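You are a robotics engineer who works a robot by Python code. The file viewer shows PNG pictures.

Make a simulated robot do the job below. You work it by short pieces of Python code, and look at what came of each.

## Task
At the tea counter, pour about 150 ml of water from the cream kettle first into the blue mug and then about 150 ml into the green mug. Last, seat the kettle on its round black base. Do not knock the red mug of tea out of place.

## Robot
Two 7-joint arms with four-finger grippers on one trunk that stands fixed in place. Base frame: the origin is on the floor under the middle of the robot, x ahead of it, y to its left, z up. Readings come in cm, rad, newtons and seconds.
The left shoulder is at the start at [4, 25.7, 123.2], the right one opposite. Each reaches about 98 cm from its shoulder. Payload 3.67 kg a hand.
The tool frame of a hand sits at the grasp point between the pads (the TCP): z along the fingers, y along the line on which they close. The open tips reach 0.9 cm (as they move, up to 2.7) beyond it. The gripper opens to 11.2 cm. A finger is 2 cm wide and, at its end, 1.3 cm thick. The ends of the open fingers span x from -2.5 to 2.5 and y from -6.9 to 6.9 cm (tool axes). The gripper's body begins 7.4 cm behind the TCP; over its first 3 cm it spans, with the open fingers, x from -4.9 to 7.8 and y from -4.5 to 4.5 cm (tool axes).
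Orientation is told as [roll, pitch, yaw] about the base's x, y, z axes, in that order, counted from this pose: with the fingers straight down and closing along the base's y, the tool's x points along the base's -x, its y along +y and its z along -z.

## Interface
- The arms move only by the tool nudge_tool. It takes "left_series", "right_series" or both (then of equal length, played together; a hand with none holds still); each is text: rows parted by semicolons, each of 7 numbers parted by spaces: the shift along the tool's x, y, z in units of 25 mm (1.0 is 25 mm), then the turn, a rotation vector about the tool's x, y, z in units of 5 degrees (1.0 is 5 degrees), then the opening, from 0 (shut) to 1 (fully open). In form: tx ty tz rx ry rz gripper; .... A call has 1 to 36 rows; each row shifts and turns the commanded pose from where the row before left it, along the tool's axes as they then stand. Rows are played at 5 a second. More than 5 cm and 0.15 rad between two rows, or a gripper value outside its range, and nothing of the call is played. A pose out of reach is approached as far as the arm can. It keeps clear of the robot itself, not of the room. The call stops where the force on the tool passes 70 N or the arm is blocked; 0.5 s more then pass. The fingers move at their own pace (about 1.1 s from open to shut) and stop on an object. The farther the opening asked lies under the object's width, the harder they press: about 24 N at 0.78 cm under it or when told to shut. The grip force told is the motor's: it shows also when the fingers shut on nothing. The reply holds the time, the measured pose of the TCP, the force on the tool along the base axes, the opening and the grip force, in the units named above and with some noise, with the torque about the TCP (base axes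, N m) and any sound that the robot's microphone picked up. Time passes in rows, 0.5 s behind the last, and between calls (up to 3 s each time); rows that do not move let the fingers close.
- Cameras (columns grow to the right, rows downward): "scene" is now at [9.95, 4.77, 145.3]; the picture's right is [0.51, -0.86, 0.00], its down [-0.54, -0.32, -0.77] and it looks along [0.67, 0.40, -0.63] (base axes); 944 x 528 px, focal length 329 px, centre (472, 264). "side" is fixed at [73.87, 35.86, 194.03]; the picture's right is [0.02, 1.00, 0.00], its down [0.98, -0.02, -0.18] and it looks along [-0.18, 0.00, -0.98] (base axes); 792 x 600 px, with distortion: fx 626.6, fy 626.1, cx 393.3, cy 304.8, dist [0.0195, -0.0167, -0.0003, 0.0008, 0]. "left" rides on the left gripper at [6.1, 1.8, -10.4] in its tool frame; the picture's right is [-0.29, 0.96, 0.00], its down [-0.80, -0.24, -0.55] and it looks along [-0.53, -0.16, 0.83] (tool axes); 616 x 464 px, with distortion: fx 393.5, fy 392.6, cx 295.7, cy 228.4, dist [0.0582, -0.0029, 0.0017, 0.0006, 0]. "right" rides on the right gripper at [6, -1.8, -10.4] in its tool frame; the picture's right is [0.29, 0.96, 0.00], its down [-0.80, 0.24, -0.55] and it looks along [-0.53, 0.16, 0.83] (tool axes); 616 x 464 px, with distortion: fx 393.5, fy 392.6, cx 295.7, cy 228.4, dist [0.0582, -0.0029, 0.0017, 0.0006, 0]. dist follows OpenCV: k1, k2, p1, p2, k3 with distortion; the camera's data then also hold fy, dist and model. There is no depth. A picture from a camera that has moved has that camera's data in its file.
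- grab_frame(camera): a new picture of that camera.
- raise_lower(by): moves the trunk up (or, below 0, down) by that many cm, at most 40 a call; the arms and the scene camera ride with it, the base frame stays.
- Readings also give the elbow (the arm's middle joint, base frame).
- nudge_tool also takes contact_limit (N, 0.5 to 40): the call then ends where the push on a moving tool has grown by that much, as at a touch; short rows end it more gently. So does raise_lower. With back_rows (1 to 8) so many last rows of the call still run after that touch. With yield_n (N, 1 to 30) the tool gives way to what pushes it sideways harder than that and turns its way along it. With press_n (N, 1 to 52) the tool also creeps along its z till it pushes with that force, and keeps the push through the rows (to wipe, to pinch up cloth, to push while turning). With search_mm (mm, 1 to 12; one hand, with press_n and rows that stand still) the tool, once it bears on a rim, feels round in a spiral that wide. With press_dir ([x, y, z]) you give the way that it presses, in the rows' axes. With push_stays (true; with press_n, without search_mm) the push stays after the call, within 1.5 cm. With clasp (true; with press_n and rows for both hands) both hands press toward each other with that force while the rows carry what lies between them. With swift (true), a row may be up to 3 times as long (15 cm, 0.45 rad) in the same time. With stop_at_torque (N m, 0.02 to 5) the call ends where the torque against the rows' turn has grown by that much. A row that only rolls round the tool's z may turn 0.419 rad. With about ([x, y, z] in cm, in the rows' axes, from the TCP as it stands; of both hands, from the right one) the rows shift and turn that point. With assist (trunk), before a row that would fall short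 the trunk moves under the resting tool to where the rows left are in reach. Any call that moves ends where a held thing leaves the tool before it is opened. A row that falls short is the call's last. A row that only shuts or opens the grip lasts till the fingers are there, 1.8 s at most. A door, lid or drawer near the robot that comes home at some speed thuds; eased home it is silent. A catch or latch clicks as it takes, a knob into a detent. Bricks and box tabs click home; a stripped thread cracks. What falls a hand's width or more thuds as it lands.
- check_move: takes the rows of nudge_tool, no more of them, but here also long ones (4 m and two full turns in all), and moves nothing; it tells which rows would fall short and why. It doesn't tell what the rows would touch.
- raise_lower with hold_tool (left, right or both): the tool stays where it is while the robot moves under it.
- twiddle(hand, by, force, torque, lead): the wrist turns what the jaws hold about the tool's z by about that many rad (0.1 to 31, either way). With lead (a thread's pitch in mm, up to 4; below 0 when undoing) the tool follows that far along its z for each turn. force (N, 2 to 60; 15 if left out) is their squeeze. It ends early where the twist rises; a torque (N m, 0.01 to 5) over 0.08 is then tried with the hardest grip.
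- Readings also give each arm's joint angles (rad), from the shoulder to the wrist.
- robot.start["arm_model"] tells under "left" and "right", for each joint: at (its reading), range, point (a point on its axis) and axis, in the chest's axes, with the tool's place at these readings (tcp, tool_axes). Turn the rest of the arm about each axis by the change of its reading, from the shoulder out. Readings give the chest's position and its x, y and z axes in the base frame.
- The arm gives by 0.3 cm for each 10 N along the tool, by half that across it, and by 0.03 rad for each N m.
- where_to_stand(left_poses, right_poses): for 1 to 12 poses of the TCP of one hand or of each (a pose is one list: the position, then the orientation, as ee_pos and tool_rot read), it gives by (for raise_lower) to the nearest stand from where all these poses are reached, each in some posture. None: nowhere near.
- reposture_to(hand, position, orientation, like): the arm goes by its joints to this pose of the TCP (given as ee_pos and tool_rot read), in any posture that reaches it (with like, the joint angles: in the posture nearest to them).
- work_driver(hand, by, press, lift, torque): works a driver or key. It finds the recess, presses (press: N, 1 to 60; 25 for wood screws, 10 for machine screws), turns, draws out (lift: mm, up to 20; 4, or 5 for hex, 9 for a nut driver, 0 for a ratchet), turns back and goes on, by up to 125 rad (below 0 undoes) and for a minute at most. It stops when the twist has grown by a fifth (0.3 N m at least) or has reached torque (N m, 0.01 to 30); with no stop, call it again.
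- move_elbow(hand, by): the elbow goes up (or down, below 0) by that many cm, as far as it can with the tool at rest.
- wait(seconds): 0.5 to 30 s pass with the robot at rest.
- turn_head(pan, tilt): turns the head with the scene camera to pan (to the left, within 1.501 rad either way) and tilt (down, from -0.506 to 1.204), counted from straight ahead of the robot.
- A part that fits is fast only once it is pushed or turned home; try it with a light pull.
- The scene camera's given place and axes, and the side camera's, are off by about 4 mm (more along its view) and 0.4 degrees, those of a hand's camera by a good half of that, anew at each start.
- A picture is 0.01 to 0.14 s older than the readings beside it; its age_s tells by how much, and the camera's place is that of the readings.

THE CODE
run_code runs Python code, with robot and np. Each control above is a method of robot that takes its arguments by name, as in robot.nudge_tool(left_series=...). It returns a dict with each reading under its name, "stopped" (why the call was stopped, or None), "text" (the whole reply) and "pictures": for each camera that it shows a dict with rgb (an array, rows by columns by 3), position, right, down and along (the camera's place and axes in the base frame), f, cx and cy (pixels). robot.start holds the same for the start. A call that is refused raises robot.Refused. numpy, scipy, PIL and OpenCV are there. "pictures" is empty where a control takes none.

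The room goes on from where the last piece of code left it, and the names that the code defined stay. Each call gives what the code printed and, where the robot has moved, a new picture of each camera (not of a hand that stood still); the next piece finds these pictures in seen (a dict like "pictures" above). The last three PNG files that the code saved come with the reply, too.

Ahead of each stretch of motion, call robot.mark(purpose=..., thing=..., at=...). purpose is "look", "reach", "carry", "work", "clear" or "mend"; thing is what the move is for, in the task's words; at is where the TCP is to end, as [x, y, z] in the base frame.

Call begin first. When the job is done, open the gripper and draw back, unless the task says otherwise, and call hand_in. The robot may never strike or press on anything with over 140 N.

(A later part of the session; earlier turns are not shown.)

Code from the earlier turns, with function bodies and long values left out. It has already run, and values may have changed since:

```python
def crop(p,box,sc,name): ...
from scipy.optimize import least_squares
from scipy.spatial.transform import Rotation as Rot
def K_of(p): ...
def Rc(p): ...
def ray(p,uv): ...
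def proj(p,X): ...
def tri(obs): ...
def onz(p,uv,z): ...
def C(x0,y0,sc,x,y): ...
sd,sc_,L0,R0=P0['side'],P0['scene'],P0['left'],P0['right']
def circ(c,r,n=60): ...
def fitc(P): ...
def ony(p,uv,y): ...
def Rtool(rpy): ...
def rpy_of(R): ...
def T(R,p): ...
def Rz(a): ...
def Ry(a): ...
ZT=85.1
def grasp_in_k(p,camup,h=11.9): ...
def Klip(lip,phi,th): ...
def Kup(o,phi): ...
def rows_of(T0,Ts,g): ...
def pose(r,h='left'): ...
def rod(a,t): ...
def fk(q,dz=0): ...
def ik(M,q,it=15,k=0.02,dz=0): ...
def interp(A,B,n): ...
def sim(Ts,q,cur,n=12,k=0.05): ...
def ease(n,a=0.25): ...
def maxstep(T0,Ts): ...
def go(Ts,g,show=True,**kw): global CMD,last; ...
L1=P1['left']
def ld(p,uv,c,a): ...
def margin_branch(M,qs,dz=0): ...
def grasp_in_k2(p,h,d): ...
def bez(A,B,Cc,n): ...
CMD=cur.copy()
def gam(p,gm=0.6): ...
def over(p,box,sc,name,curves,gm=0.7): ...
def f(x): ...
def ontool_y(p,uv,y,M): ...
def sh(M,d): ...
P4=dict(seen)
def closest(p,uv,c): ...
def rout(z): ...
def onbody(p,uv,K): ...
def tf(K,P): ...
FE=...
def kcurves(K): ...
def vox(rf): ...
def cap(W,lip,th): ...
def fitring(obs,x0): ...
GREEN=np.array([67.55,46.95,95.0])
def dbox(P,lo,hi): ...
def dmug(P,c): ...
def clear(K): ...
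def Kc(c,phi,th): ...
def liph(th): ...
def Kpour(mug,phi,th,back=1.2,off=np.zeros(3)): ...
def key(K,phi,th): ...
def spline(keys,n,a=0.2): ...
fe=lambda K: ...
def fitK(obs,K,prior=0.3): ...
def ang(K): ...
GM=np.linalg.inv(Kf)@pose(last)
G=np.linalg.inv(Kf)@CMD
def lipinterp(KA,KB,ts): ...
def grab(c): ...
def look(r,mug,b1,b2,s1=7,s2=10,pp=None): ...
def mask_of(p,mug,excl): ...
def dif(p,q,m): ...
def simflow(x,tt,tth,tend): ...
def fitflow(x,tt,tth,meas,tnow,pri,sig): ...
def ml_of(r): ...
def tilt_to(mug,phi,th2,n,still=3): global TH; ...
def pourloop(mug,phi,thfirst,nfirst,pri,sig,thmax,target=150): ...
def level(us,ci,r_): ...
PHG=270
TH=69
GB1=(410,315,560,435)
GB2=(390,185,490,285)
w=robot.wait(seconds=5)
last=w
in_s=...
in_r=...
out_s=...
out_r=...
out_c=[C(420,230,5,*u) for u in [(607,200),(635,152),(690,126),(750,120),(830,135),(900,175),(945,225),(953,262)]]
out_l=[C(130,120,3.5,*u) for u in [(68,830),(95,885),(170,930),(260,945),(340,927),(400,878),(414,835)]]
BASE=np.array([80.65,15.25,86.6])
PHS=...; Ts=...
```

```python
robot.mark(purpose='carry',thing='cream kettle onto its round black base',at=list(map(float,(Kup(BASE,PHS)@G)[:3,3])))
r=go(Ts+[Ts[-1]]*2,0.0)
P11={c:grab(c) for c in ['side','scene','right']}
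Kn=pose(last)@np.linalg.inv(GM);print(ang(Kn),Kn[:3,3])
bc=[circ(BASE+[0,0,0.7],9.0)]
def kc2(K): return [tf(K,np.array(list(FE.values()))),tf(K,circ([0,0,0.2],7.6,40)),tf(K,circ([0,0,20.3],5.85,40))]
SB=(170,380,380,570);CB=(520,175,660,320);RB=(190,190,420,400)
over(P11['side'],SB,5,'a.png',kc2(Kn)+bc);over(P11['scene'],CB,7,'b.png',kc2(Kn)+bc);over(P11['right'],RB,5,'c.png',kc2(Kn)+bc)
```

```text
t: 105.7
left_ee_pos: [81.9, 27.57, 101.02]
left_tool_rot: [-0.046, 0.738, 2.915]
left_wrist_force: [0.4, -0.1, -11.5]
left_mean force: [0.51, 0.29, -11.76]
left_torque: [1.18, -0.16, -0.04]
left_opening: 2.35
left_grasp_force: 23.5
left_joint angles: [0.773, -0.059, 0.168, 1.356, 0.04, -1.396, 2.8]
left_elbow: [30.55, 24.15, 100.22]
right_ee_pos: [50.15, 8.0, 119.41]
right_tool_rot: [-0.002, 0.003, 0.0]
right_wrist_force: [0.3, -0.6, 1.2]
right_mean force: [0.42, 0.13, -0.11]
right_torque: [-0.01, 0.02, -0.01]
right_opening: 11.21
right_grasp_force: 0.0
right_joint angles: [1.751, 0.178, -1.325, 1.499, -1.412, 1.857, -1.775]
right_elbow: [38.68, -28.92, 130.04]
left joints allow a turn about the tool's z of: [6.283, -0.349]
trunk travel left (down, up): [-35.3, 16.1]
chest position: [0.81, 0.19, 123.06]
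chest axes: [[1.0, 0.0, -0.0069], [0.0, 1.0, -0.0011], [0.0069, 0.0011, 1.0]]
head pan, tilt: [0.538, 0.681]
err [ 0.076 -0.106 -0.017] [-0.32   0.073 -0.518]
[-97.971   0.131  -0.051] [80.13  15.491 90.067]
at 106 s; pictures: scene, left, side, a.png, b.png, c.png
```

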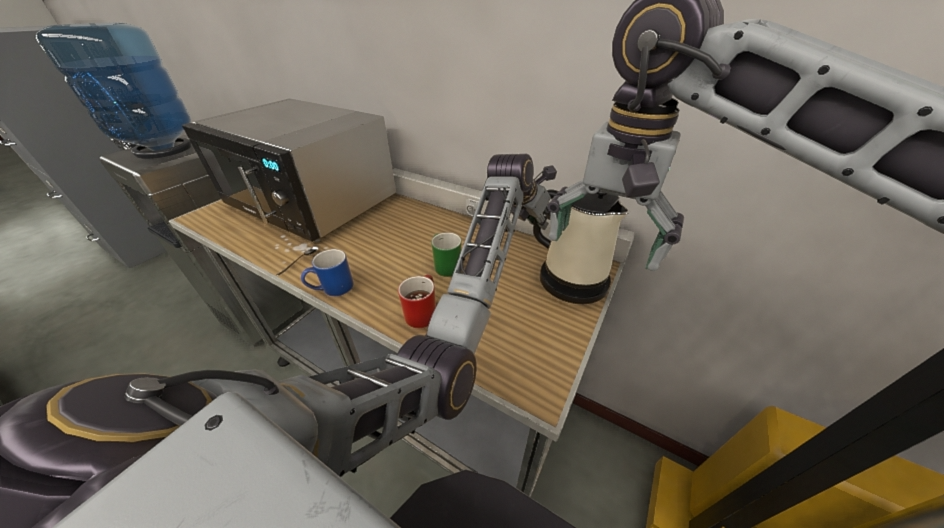

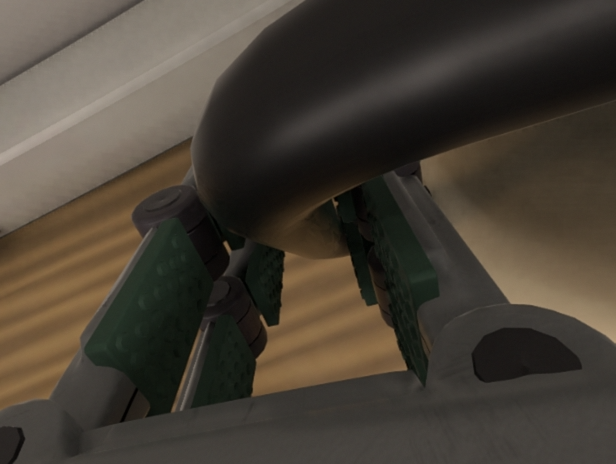

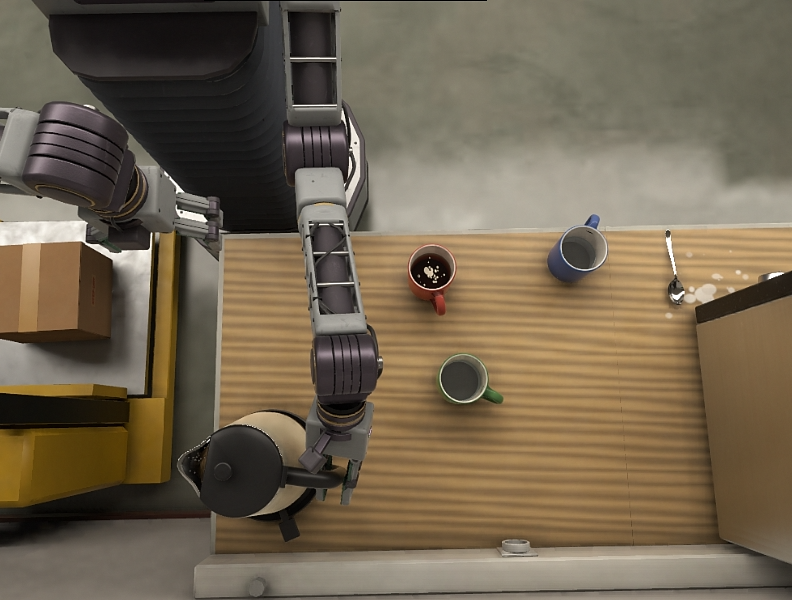

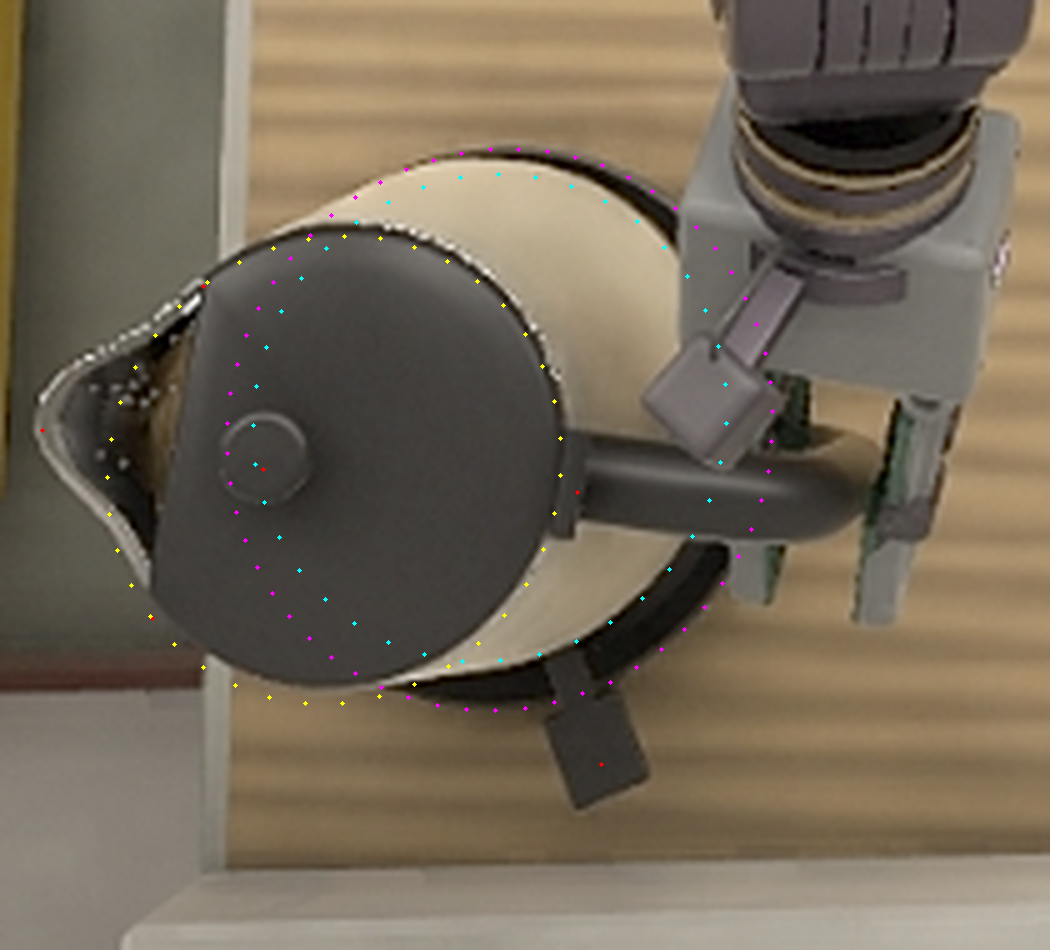

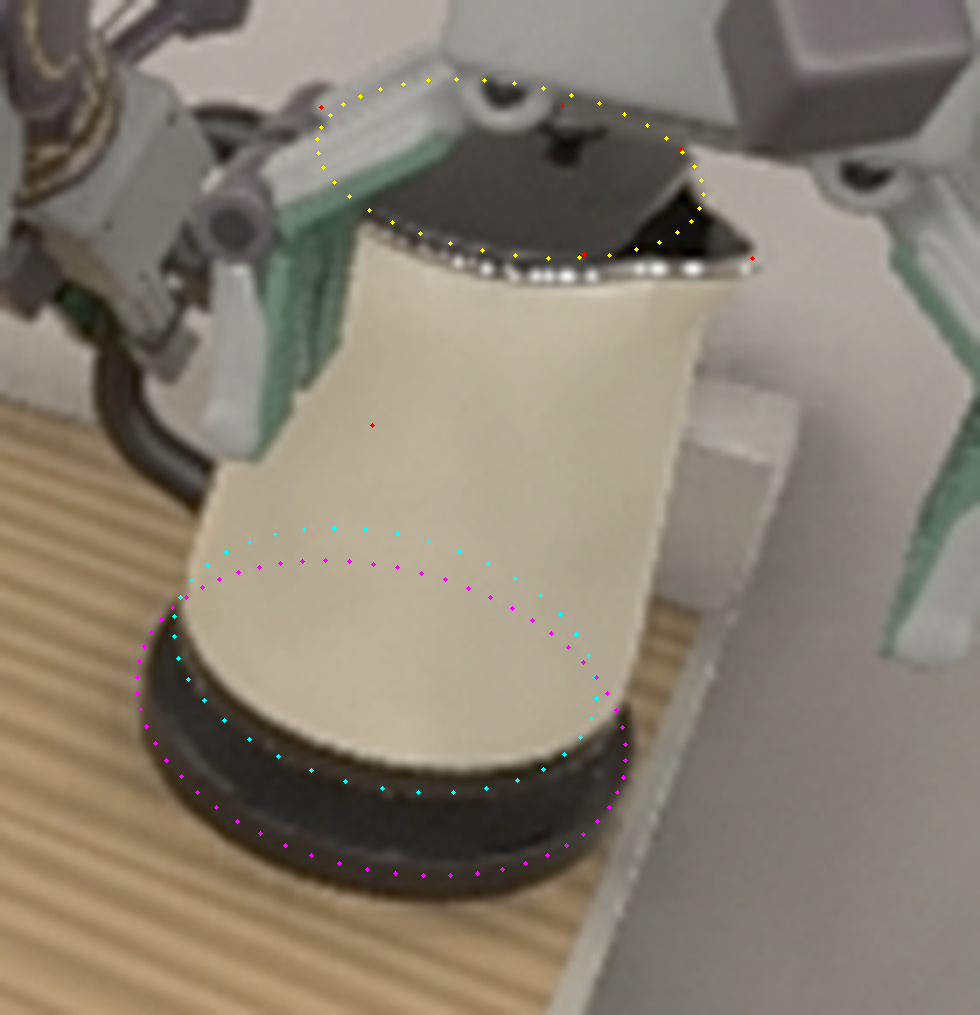

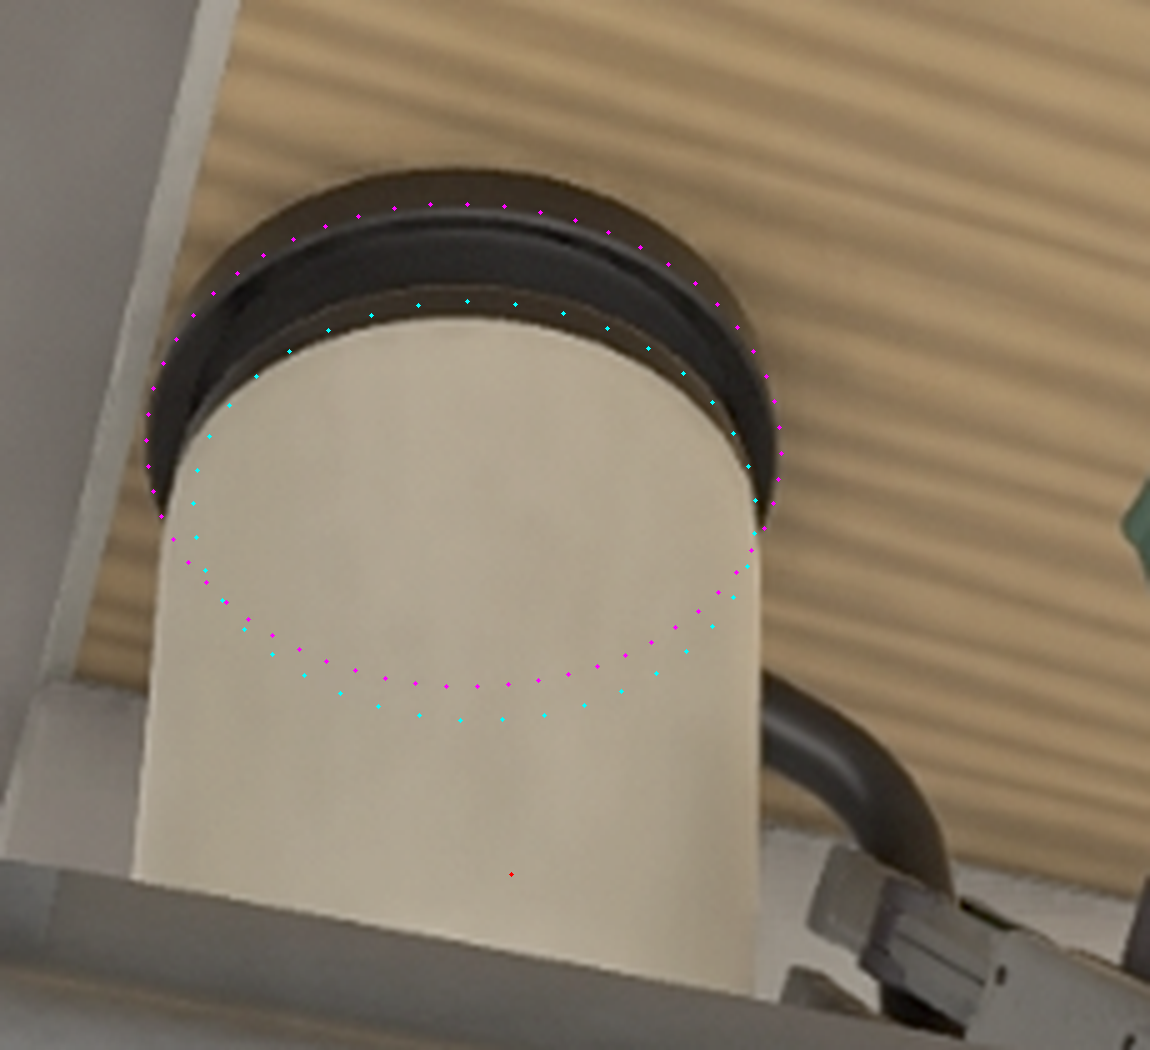

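```python
a,b,c=P11['side'],P11['scene'],P11['right']
obs=[(a,n,C(170,380,5,*u)) for n,u in dict(knob=(265,457),spout=(42,421),hinge=(572,483),lever=(597,749)).items()]
foot=[C(190,190,5,*u) for u in [(187,430),(230,366),(300,318),(380,292),(460,284),(550,296),(640,337),(710,400),(745,460)]]
sil=[C(190,190,5,*u) for u in [(160,560),(152,680),(137,830),(761,570),(760,790),(757,950)]]
sil_s=[C(170,380,5,*u) for u in [(420,168),(495,158),(570,173),(640,220),(655,575),(600,625),(500,667)]]
def mk(x): return Kn@T(np.eye(3),G[:3,3])@T(Rot.from_rotvec(x[:3]).as_matrix(),x[3:6])@T(np.eye(3),-G[:3,3])
def loc(p,u,K):
    Ki=np.linalg.inv(K);return Ki[:3,:3]@p['position']+Ki[:3,3],Ki[:3,:3]@ray(p,u)
def rout2(z): return np.interp(z,[0,1,4,8,12,16,20],[7.7,7.87,7.85,7.42,6.9,6.42,5.9])
def sres(p,u,K):
    o,v=loc(p,u,K);z=np.linspace(0,20,101);X=o+v*((z-o[2])/v[2])[:,None];return (np.hypot(X[:,0],X[:,1])-rout2(z)).min()
def f(x):
    K=mk(x);r1=np.concatenate([proj(p,tf(K,FE[n])[0])-np.array(u) for p,n,u in obs])*0.15
    r2=[]
    for u in foot:
        o,v=loc(c,u,K);X=o+v*(0.1-o[2])/v[2];r2.append(np.hypot(*X[:2])-7.7)
    return np.r_[r1,r2,[sres(c,u,K) for u in sil],[sres(a,u,K) for u in sil_s],x[3:6]*0.4]
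s=least_squares(f,np.zeros(6));Kf=mk(s.x);print(np.round(s.fun,2),s.x);print(ang(Kf),Kf[:3,3])
ob=[C(190,190,5,*u) for u in [(145,430),(150,480),(460,207),(340,228),(590,230),(778,450),(772,505)]]
print('base by right',fitc(onz(c,ob,87.3)),'by side',fitc(onz(sd,out_s,87.3))[:2])
```

```text
[-0.11  0.1  -0.11  0.07  0.08 -0.07 -0.14  0.17  0.06  0.07  0.03 -0.03 -0.04 -0.07 -0.16 -0.12  0.07 -0.17 -0.21 -0.   -0.12 -0.2  -0.2  -0.17  0.04  0.08
 -0.02 -0.03 -0.04 -0.19  0.11 -0.11 -0.13] [ 0.002 -0.015  0.006  0.274 -0.264 -0.327]
[-97.601  -0.722   0.064] [79.911 15.081 89.927]
base by right (array([80.796, 15.266]), np.float64(8.987476703417613), array([ 0.04, -0.02,  0.05, -0.07,  0.02, -0.03,  0.01])) by side (array([80.541, 15.347]), np.float64(9.051847368509609))
at 106 s; pictures: none, as the robot has not moved
```

```python
G=np.linalg.inv(Kf)@CMD;GM=np.linalg.inv(Kf)@pose(last)
phi=ang(Kf)[0]
tgt=np.array([80.63,15.3,0])
Kt=lambda z:T(Rz(phi)@Ry(-0.2),tgt+[0,0,z])
Ka=interp(Kf,Kt(88.0),5)+[Kt(z) for z in [87.65,87.35,87.1,86.9,86.75,86.6,86.45,86.3,86.15,86.0,85.85]]
robot.mark(purpose='carry',thing='cream kettle onto its round black base',at=list(map(float,(Kt(86.6)@G)[:3,3])))
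r=go([k@G for k in Ka],0.0,contact_limit=8)
Kn=pose(last)@np.linalg.inv(GM);print(ang(Kn),Kn[:3,3])
P12={c:grab(c) for c in ['side','scene','right']}
over(P12['side'],SB,5,'a.png',kc2(Kn)+bc);over(P12['scene'],CB,7,'b.png',[]);over(P12['right'],RB,5,'c.png',kc2(Kn)+bc)
```

```text
t: 109.1
left_ee_pos: [82.46, 27.57, 97.94]
left_tool_rot: [-0.046, 0.738, 2.917]
left_wrist_force: [-0.3, 0.6, -8.7]
left_torque: [1.11, -0.13, 0.0]
left_opening: 2.35
left_grasp_force: 24.0
left_joint angles: [0.752, -0.065, 0.18, 1.307, 0.04, -1.328, 2.786]
left_elbow: [30.46, 24.03, 99.45]
right_ee_pos: [50.14, 7.99, 119.4]
right_tool_rot: [-0.002, 0.003, -0.002]
right_wrist_force: [0.4, 0.5, -0.1]
right_torque: [0.01, 0.0, 0.0]
right_opening: 11.21
right_grasp_force: 0.0
right_joint angles: [1.751, 0.178, -1.325, 1.497, -1.412, 1.857, -1.775]
right_elbow: [38.68, -28.92, 130.04]
left joints allow a turn about the tool's z of: [6.283, -0.349]
trunk travel left (down, up): [-35.2, 16.1]
chest position: [0.77, 0.18, 123.05]
chest axes: [[1.0, 0.0, -0.0065], [0.0, 1.0, -0.001], [0.0065, 0.001, 1.0]]
head pan, tilt: [0.538, 0.681]
stopped in row 14 (left hand): the force on the tool changed by as much as was asked; the commanded pose now lies on the row's line, as far along as the tool got
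err [-0.082 -0.223  0.865] [-0.846  0.08  -0.402]
[-97.486  -0.722   0.064] [80.496 15.077 86.847]
at 109 s; pictures: scene, left, side, a.png, b.png, c.png
```

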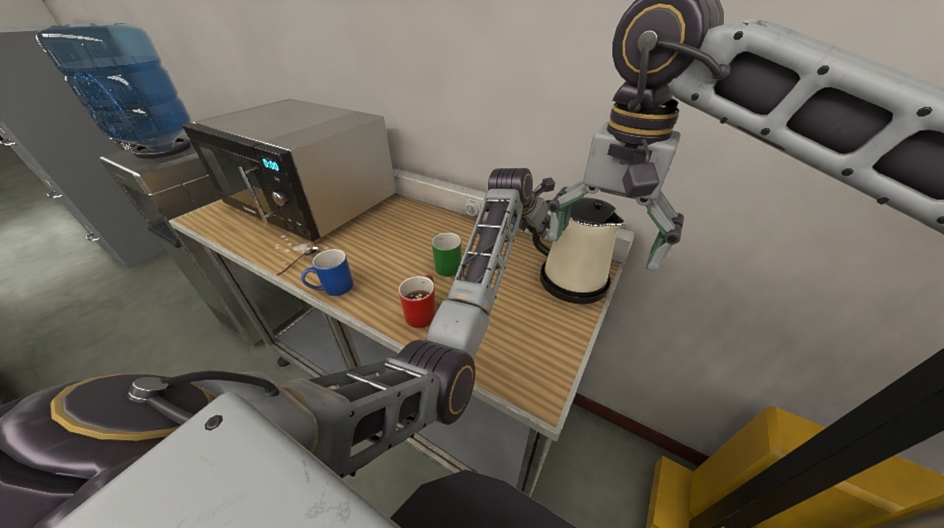

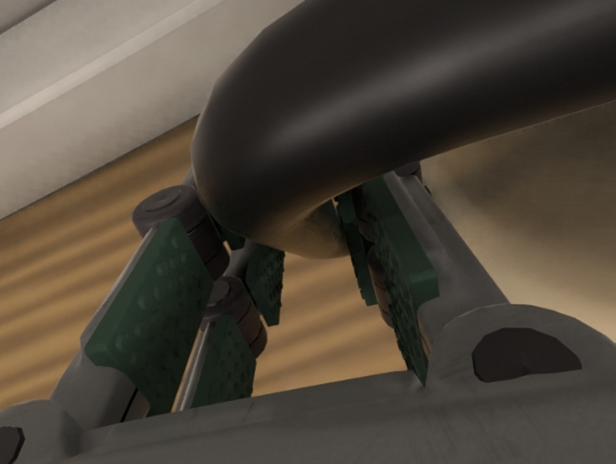

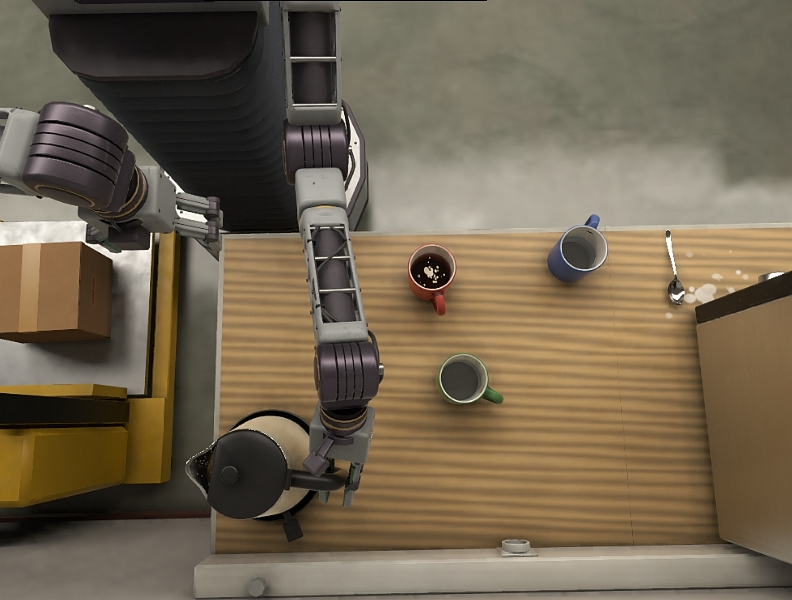

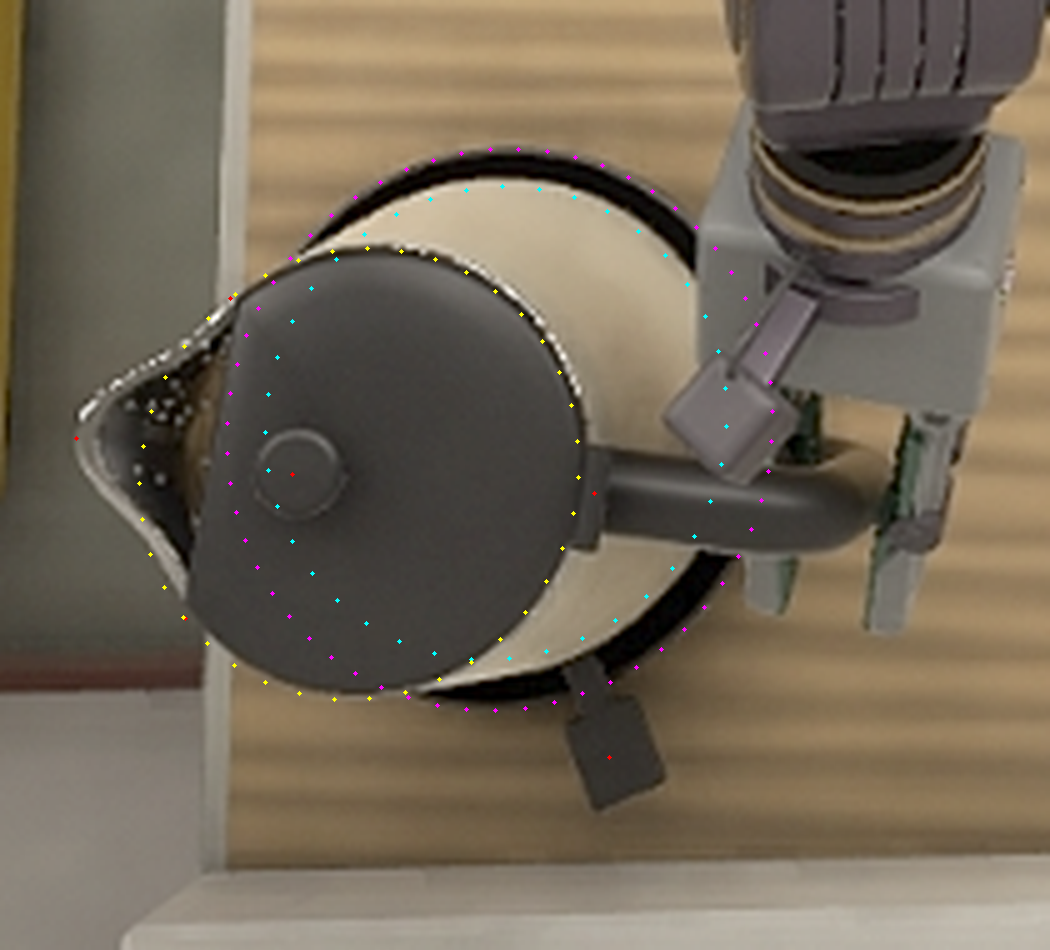

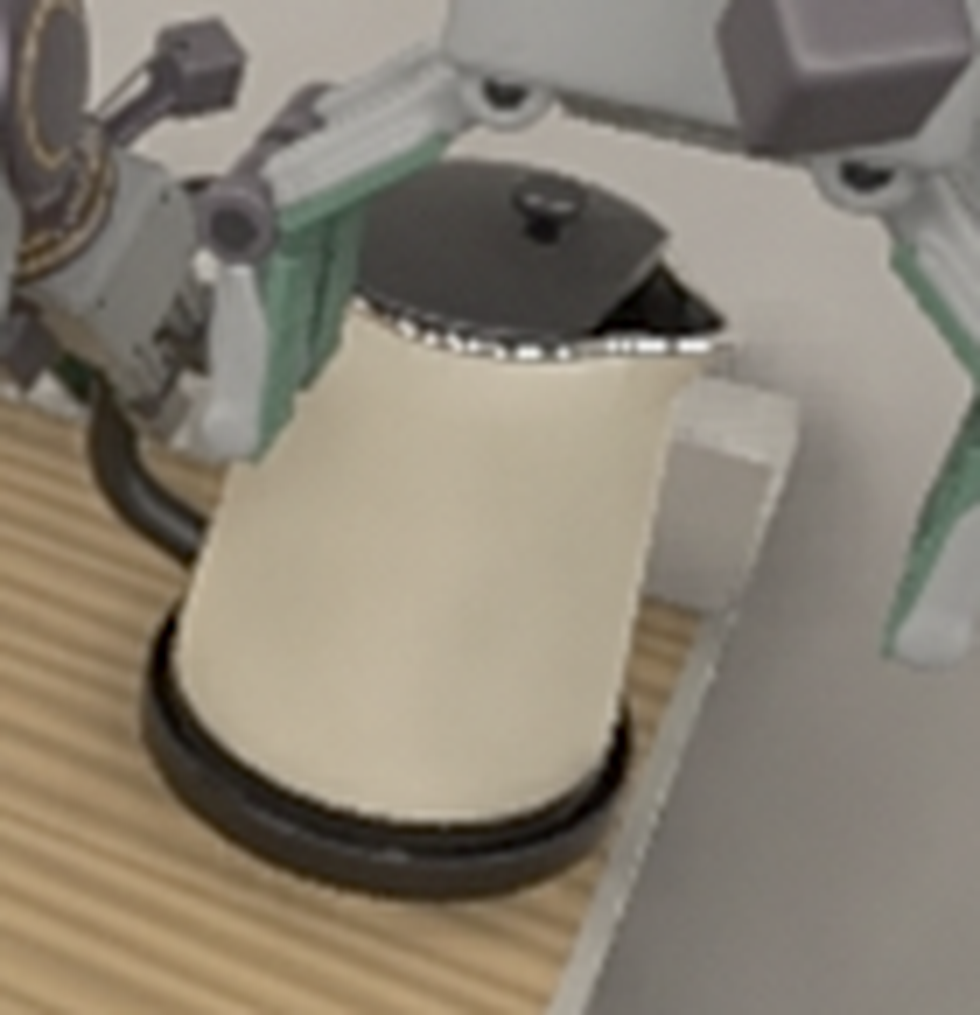

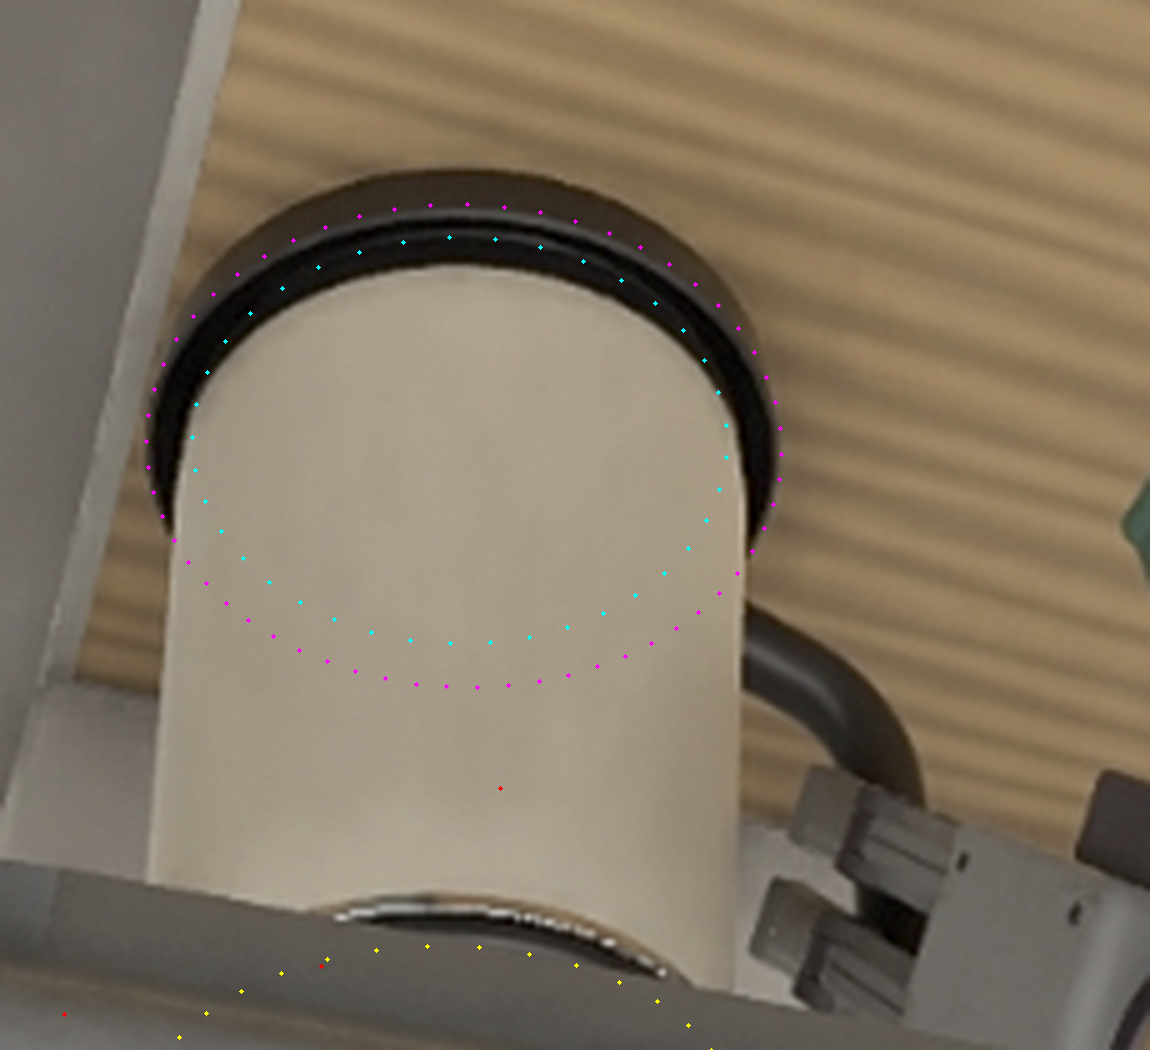

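```python
CMD=pose(last)
piv=np.array([-7.5,0,0])
Kb=sh(Kn@T(np.eye(3),piv)@T(Ry(1.6),[0,0,0])@T(np.eye(3),-piv),[0,0,-0.3])
r=go([k@GM for k in interp(Kn,Kb,4)]+[Kb@GM]*2,0.0)
Kn=pose(last)@np.linalg.inv(GM);print(ang(Kn),Kn[:3,3])
```

```text
t: 110.3
left_ee_pos: [82.34, 27.39, 97.99]
left_tool_rot: [-0.057, 0.737, 2.909]
left_wrist_force: [1.3, 1.5, -4.6]
left_mean force: [-0.28, 1.52, -5.45]
left_torque: [0.52, -0.15, -0.01]
left_opening: 2.32
left_grasp_force: 23.5
left_joint angles: [0.752, -0.066, 0.173, 1.307, 0.03, -1.326, 2.789]
left_elbow: [30.28, 23.68, 100.0]
right_ee_pos: [50.11, 8.01, 119.42]
right_tool_rot: [-0.002, 0.003, 0.0]
right_wrist_force: [-0.2, -0.6, -0.7]
right_mean force: [-0.23, -0.24, 0.23]
right_torque: [-0.02, -0.01, 0.0]
right_opening: 11.21
right_grasp_force: 0.1
right_joint angles: [1.751, 0.178, -1.325, 1.497, -1.412, 1.857, -1.775]
right_elbow: [38.68, -28.92, 130.04]
left joints allow a turn about the tool's z of: [6.283, -0.349]
trunk travel left (down, up): [-35.2, 16.1]
chest position: [0.73, 0.14, 123.07]
chest axes: [[1.0, 0.0001, -0.0061], [-0.0001, 1.0, -0.0011], [0.0061, 0.0011, 1.0]]
head pan, tilt: [0.538, 0.681]
err [-0.079  0.132  0.211] [-1.119  0.159 -0.036]
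[-97.521  -0.252   0.052] [80.378 14.989 86.793]
at 110 s; pictures: scene, side
```

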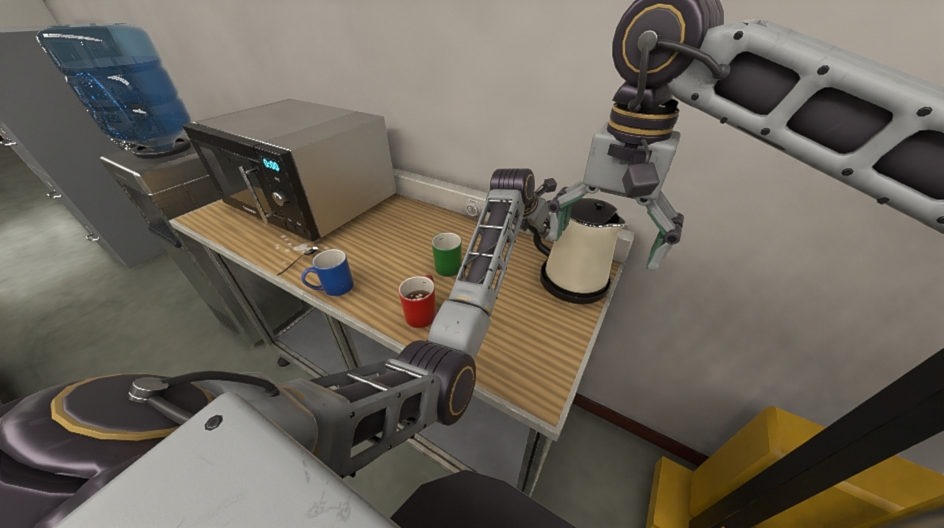

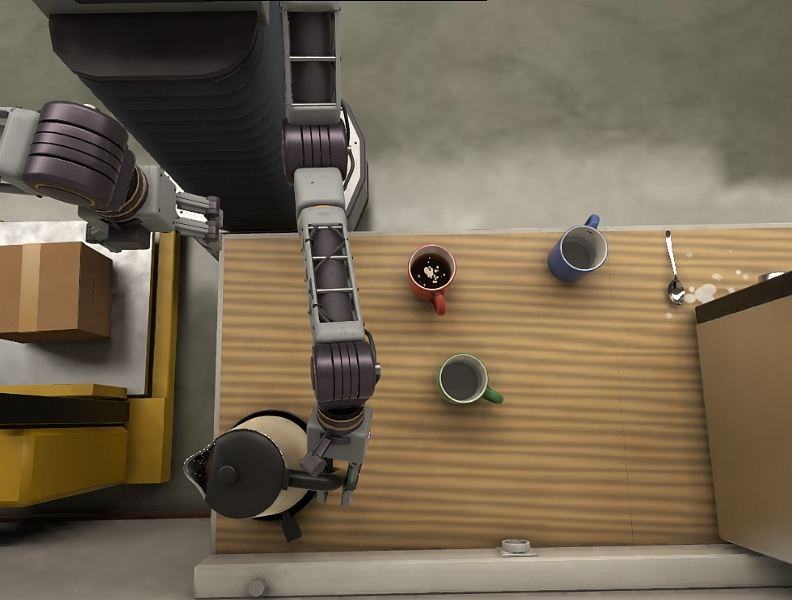

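```python
TE=sh(CMD@T(np.eye(3),[0,0,-14]),[0,3.0,3.0])
robot.mark(purpose='clear',thing='cream kettle',at=list(map(float,TE[:3,3])))
r=go([CMD]*2,0.39)
P13={c:grab(c) for c in ['side','left','right']}
over(P13['side'],SB,5,'a.png',[]);over(P13['left'],(0,0,616,464),1.6,'b.png',[]);over(P13['right'],RB,5,'c.png',[])
```

```text
t: 113.0
left_ee_pos: [82.35, 27.5, 97.91]
left_tool_rot: [-0.091, 0.73, 2.889]
left_wrist_force: [0.5, 0.1, 0.6]
left_mean force: [0.19, 0.06, -0.89]
left_torque: [0.02, 0.02, -0.03]
left_opening: 4.42
left_grasp_force: 0.0
left_joint angles: [0.75, -0.066, 0.162, 1.307, 0.009, -1.323, 2.787]
left_elbow: [30.5, 23.6, 99.62]
right_ee_pos: [50.1, 8.06, 119.54]
right_tool_rot: [-0.002, 0.003, -0.002]
right_wrist_force: [0.6, 0.2, -1.0]
right_mean force: [0.28, 0.25, 0.02]
right_torque: [-0.02, 0.03, -0.01]
right_opening: 11.21
right_grasp_force: 0.0
right_joint angles: [1.751, 0.176, -1.325, 1.496, -1.412, 1.857, -1.777]
right_elbow: [38.68, -28.92, 130.04]
left joints allow a turn about the tool's z of: [6.283, -0.349]
trunk travel left (down, up): [-35.2, 16.1]
chest position: [0.71, 0.19, 123.12]
chest axes: [[1.0, 0.0, -0.0054], [0.0, 1.0, -0.0007], [0.0054, 0.0007, 1.0]]
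head pan, tilt: [0.538, 0.681]
err [-0.069  0.242  0.131] [0.382 0.2   0.125]
at 113 s; pictures: scene, left, side, a.png, b.png, c.png
```

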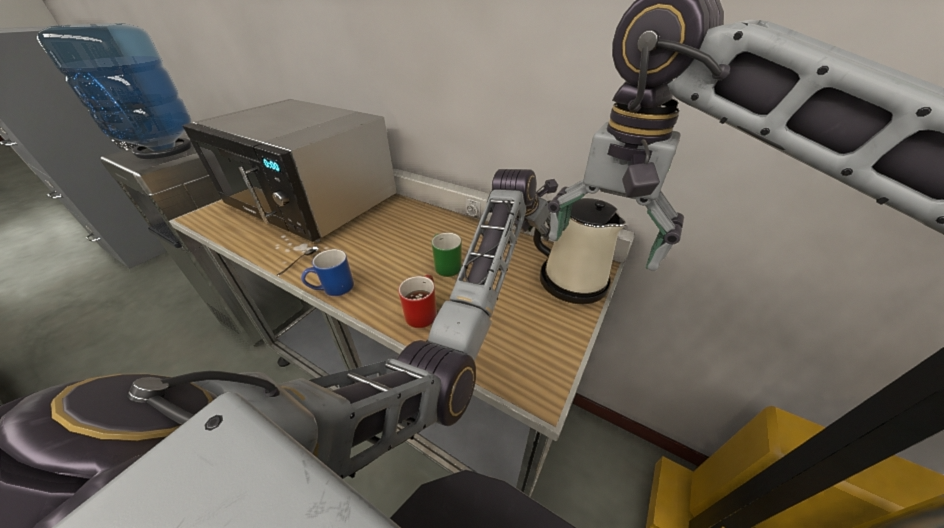

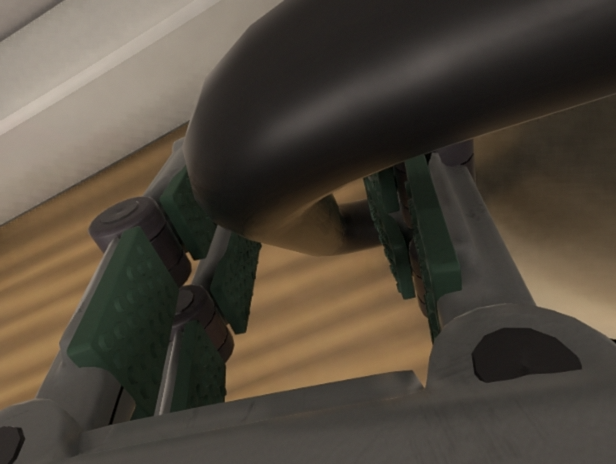

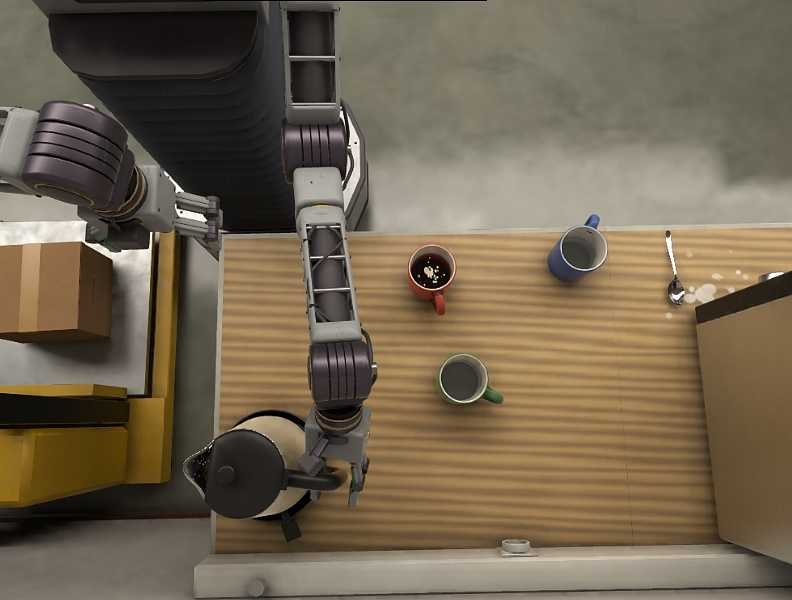

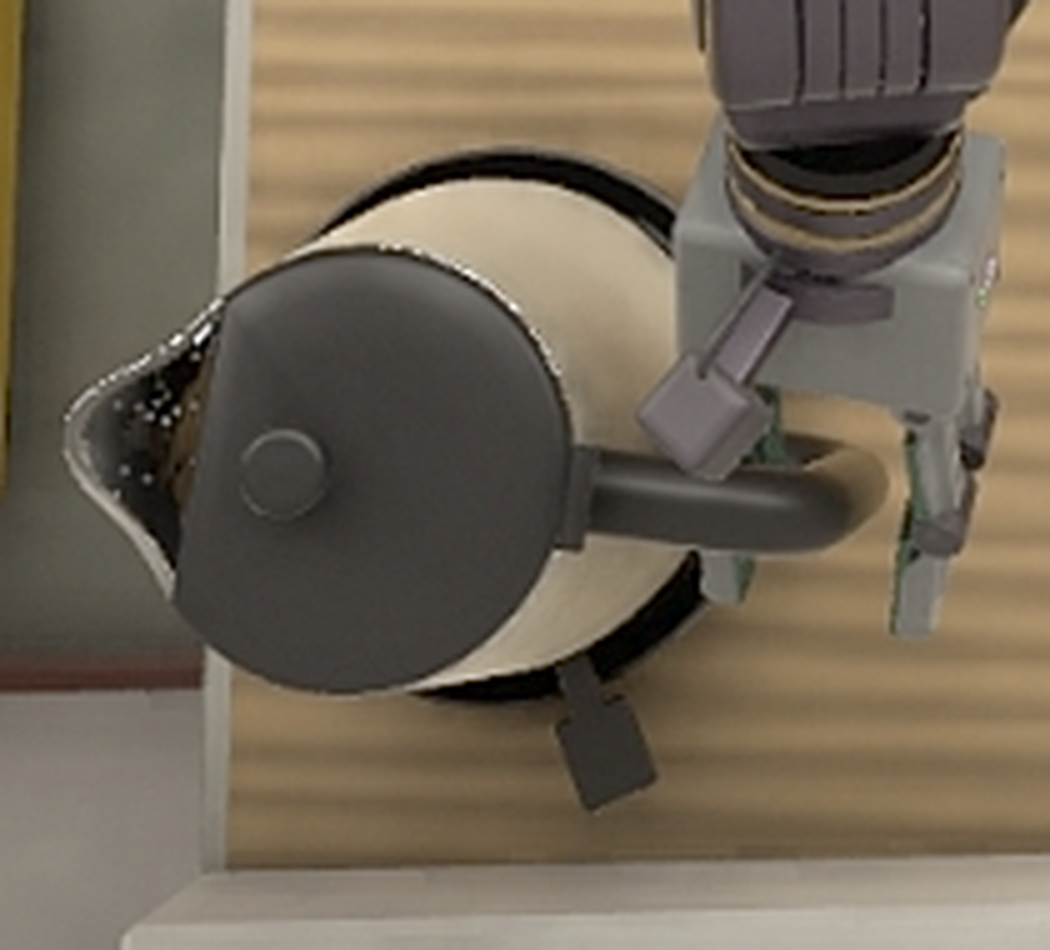

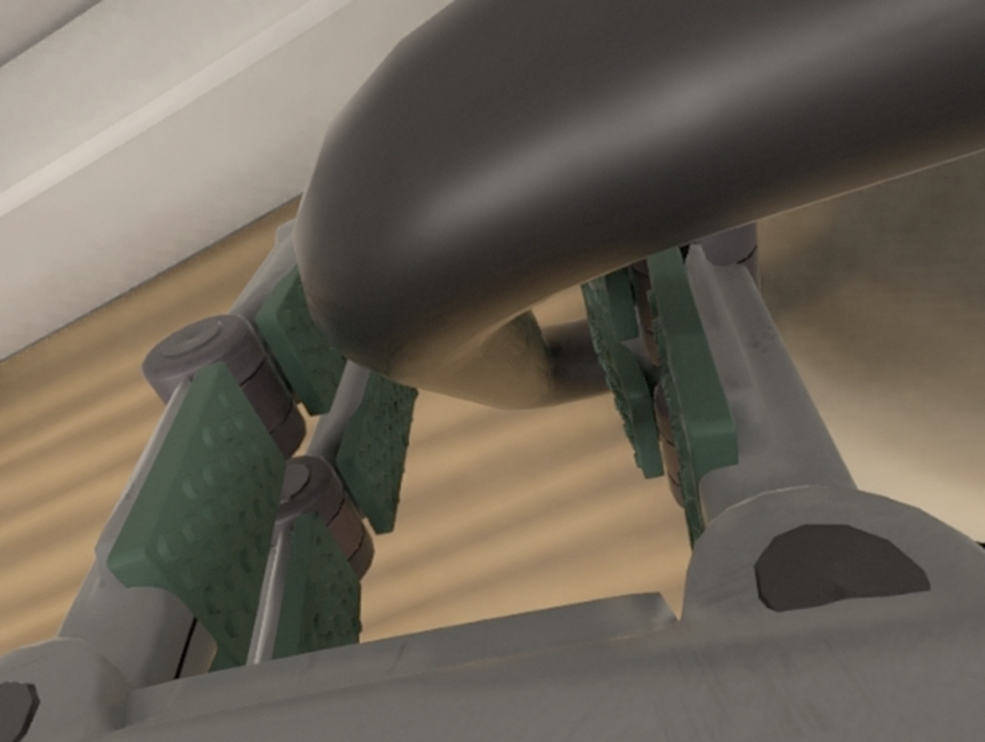

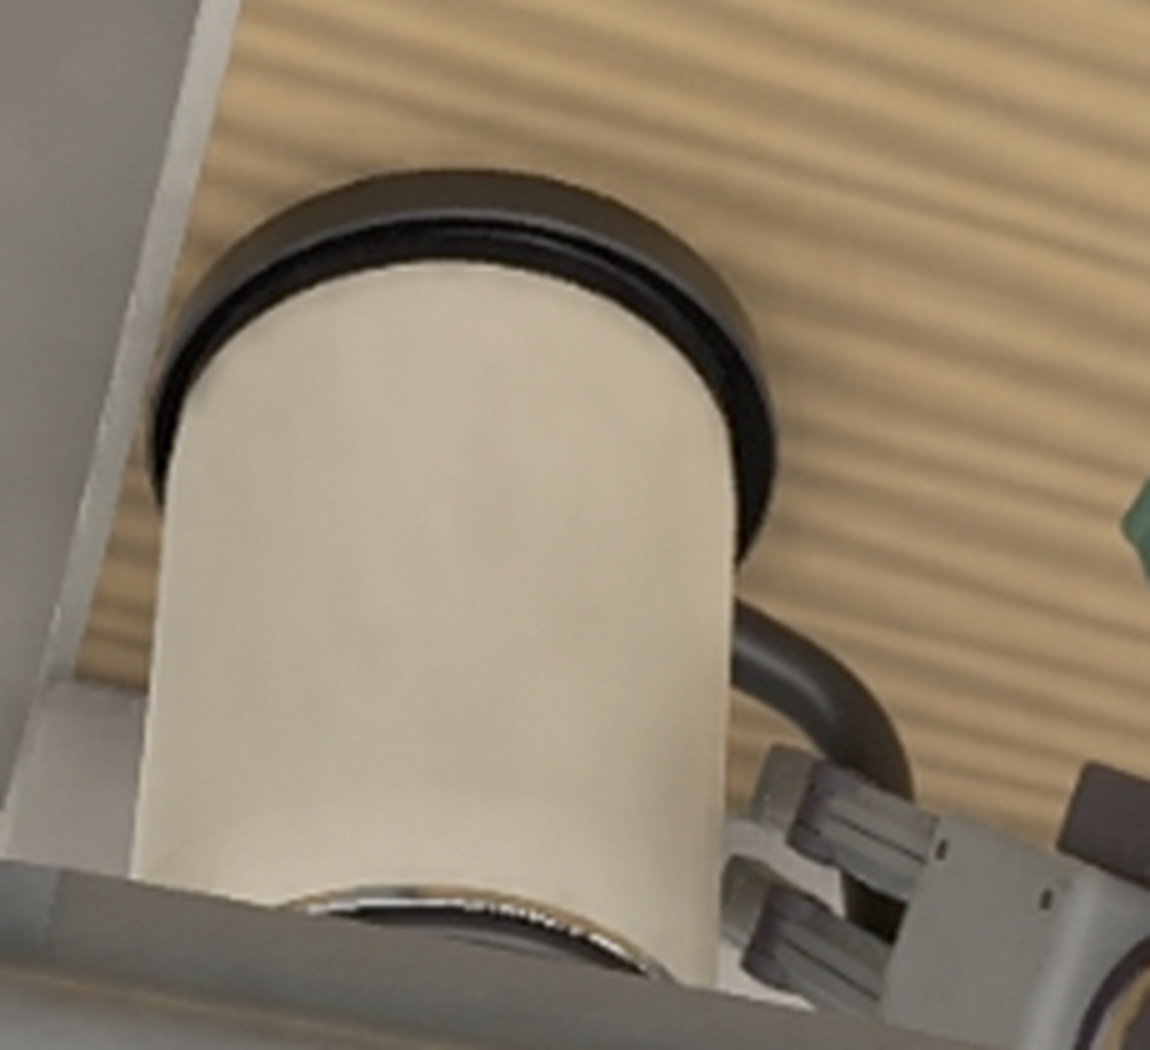

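```python
a,c=P13['side'],P13['right']
obs=[(a,n,C(170,380,5,*u)) for n,u in dict(knob=(283,474),spout=(70,436),hinge=(577,498),lever=(606,751)).items()]
foot=[C(190,190,5,*u) for u in [(205,372),(260,315),(350,273),(450,260),(550,274),(640,318),(705,385)]]
sil=[C(190,190,5,*u) for u in [(163,530),(150,680),(136,830),(735,530),(728,750),(720,950)]]
sil_s=[C(170,380,5,*u) for u in [(420,190),(500,178),(580,191),(640,225),(670,583),(610,635),(500,678)]]
# height of the cream edge, from the hovering picture
zz=[]
for u in [(215,405),(290,352),(380,324),(460,317),(560,331),(660,380),(720,437)]:
    o,v=loc(P11['right'],C(190,190,5,*u),Kf);z=np.linspace(0,3,61);X=o+v*((z-o[2])/v[2])[:,None];zz.append(z[np.argmin(abs(np.hypot(X[:,0],X[:,1])-7.85))])
ze=np.median(zz);print(ze)
def f(x):
    K=mk(x);r1=np.concatenate([proj(p,tf(K,FE[n])[0])-np.array(u) for p,n,u in obs])*0.15
    r2=[]
    for u in foot:
        o,v=loc(c,u,K);X=o+v*(ze-o[2])/v[2];r2.append(np.hypot(*X[:2])-7.85)
    return np.r_[r1,r2,[sres(c,u,K) for u in sil],[sres(a,u,K) for u in sil_s],x[3:6]*0.2]
s=least_squares(f,np.zeros(6));Ke=mk(s.x);print(np.round(s.fun,2));print(ang(Ke),Ke[:3,3])
zdir=CMD[:3,2];p0=CMD[:3,3]
ret=[];gs=[]
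for t in ease(15,0.3):
    d=17*t;u=max(0,(d-6.5)/10.5)
    ret.append(sh(CMD,-zdir*d+np.array([1.0,5.0,1.5])*u*u+np.array([0,0.2,0])*min(1,d/2)));gs.append(0.39+0.61*np.clip((d-10.5)/6.2,0,1))
print(ret[-1][:3,3],maxstep(CMD,ret),robot.check_move(left_series=rows_of(CMD,ret,gs))['text'])
_=sim(ret[2::3],np.array(last['left_joint angles']),CMD,4,0.01)
```

```text
1.7000000000000002
[-0.16  0.08 -0.15  0.12  0.05 -0.07 -0.11  0.18 -0.02 -0.   -0.03 -0.06 -0.06 -0.12 -0.12 -0.05  0.04  0.17 -0.22 -0.16 -0.12 -0.09  0.06  0.14  0.15  0.14
  0.06 -0.1   0.03  0.05 -0.06]
[-97.589  -0.016  -0.125] [80.547 14.866 86.432]
[ 72.06   33.893 111.846] (np.float64(2.07), 0.0) every row is in reach
[81.5 27.5 98.8] [ 0.75 -0.07  0.17  1.32  0.01 -1.34  2.79] e0.000 elb [ 30.  24. 100.] wr [ 67.  29. 115.]
[ 78.4  28.  102.3] [ 0.71 -0.07  0.17  1.48  0.01 -1.46  2.78] e0.000 elb [29. 24. 99.] wr [ 64.  30. 119.]
[ 75.3  29.3 106.1] [ 0.71 -0.06  0.18  1.61  0.02 -1.59  2.77] e0.000 elb [29. 24. 99.] wr [ 60.  31. 123.]
[ 72.8  32.5 110.4] [ 0.74 -0.03  0.22  1.69  0.06 -1.71  2.74] e0.000 elb [30. 26. 99.] wr [ 58.  34. 127.]
[ 72.1  33.9 111.8] [ 0.76 -0.01  0.24  1.7   0.07 -1.75  2.73] e0.000 elb [ 31.  26. 100.] wr [ 57.  36. 128.]
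at 113 s; pictures: scene, side
```

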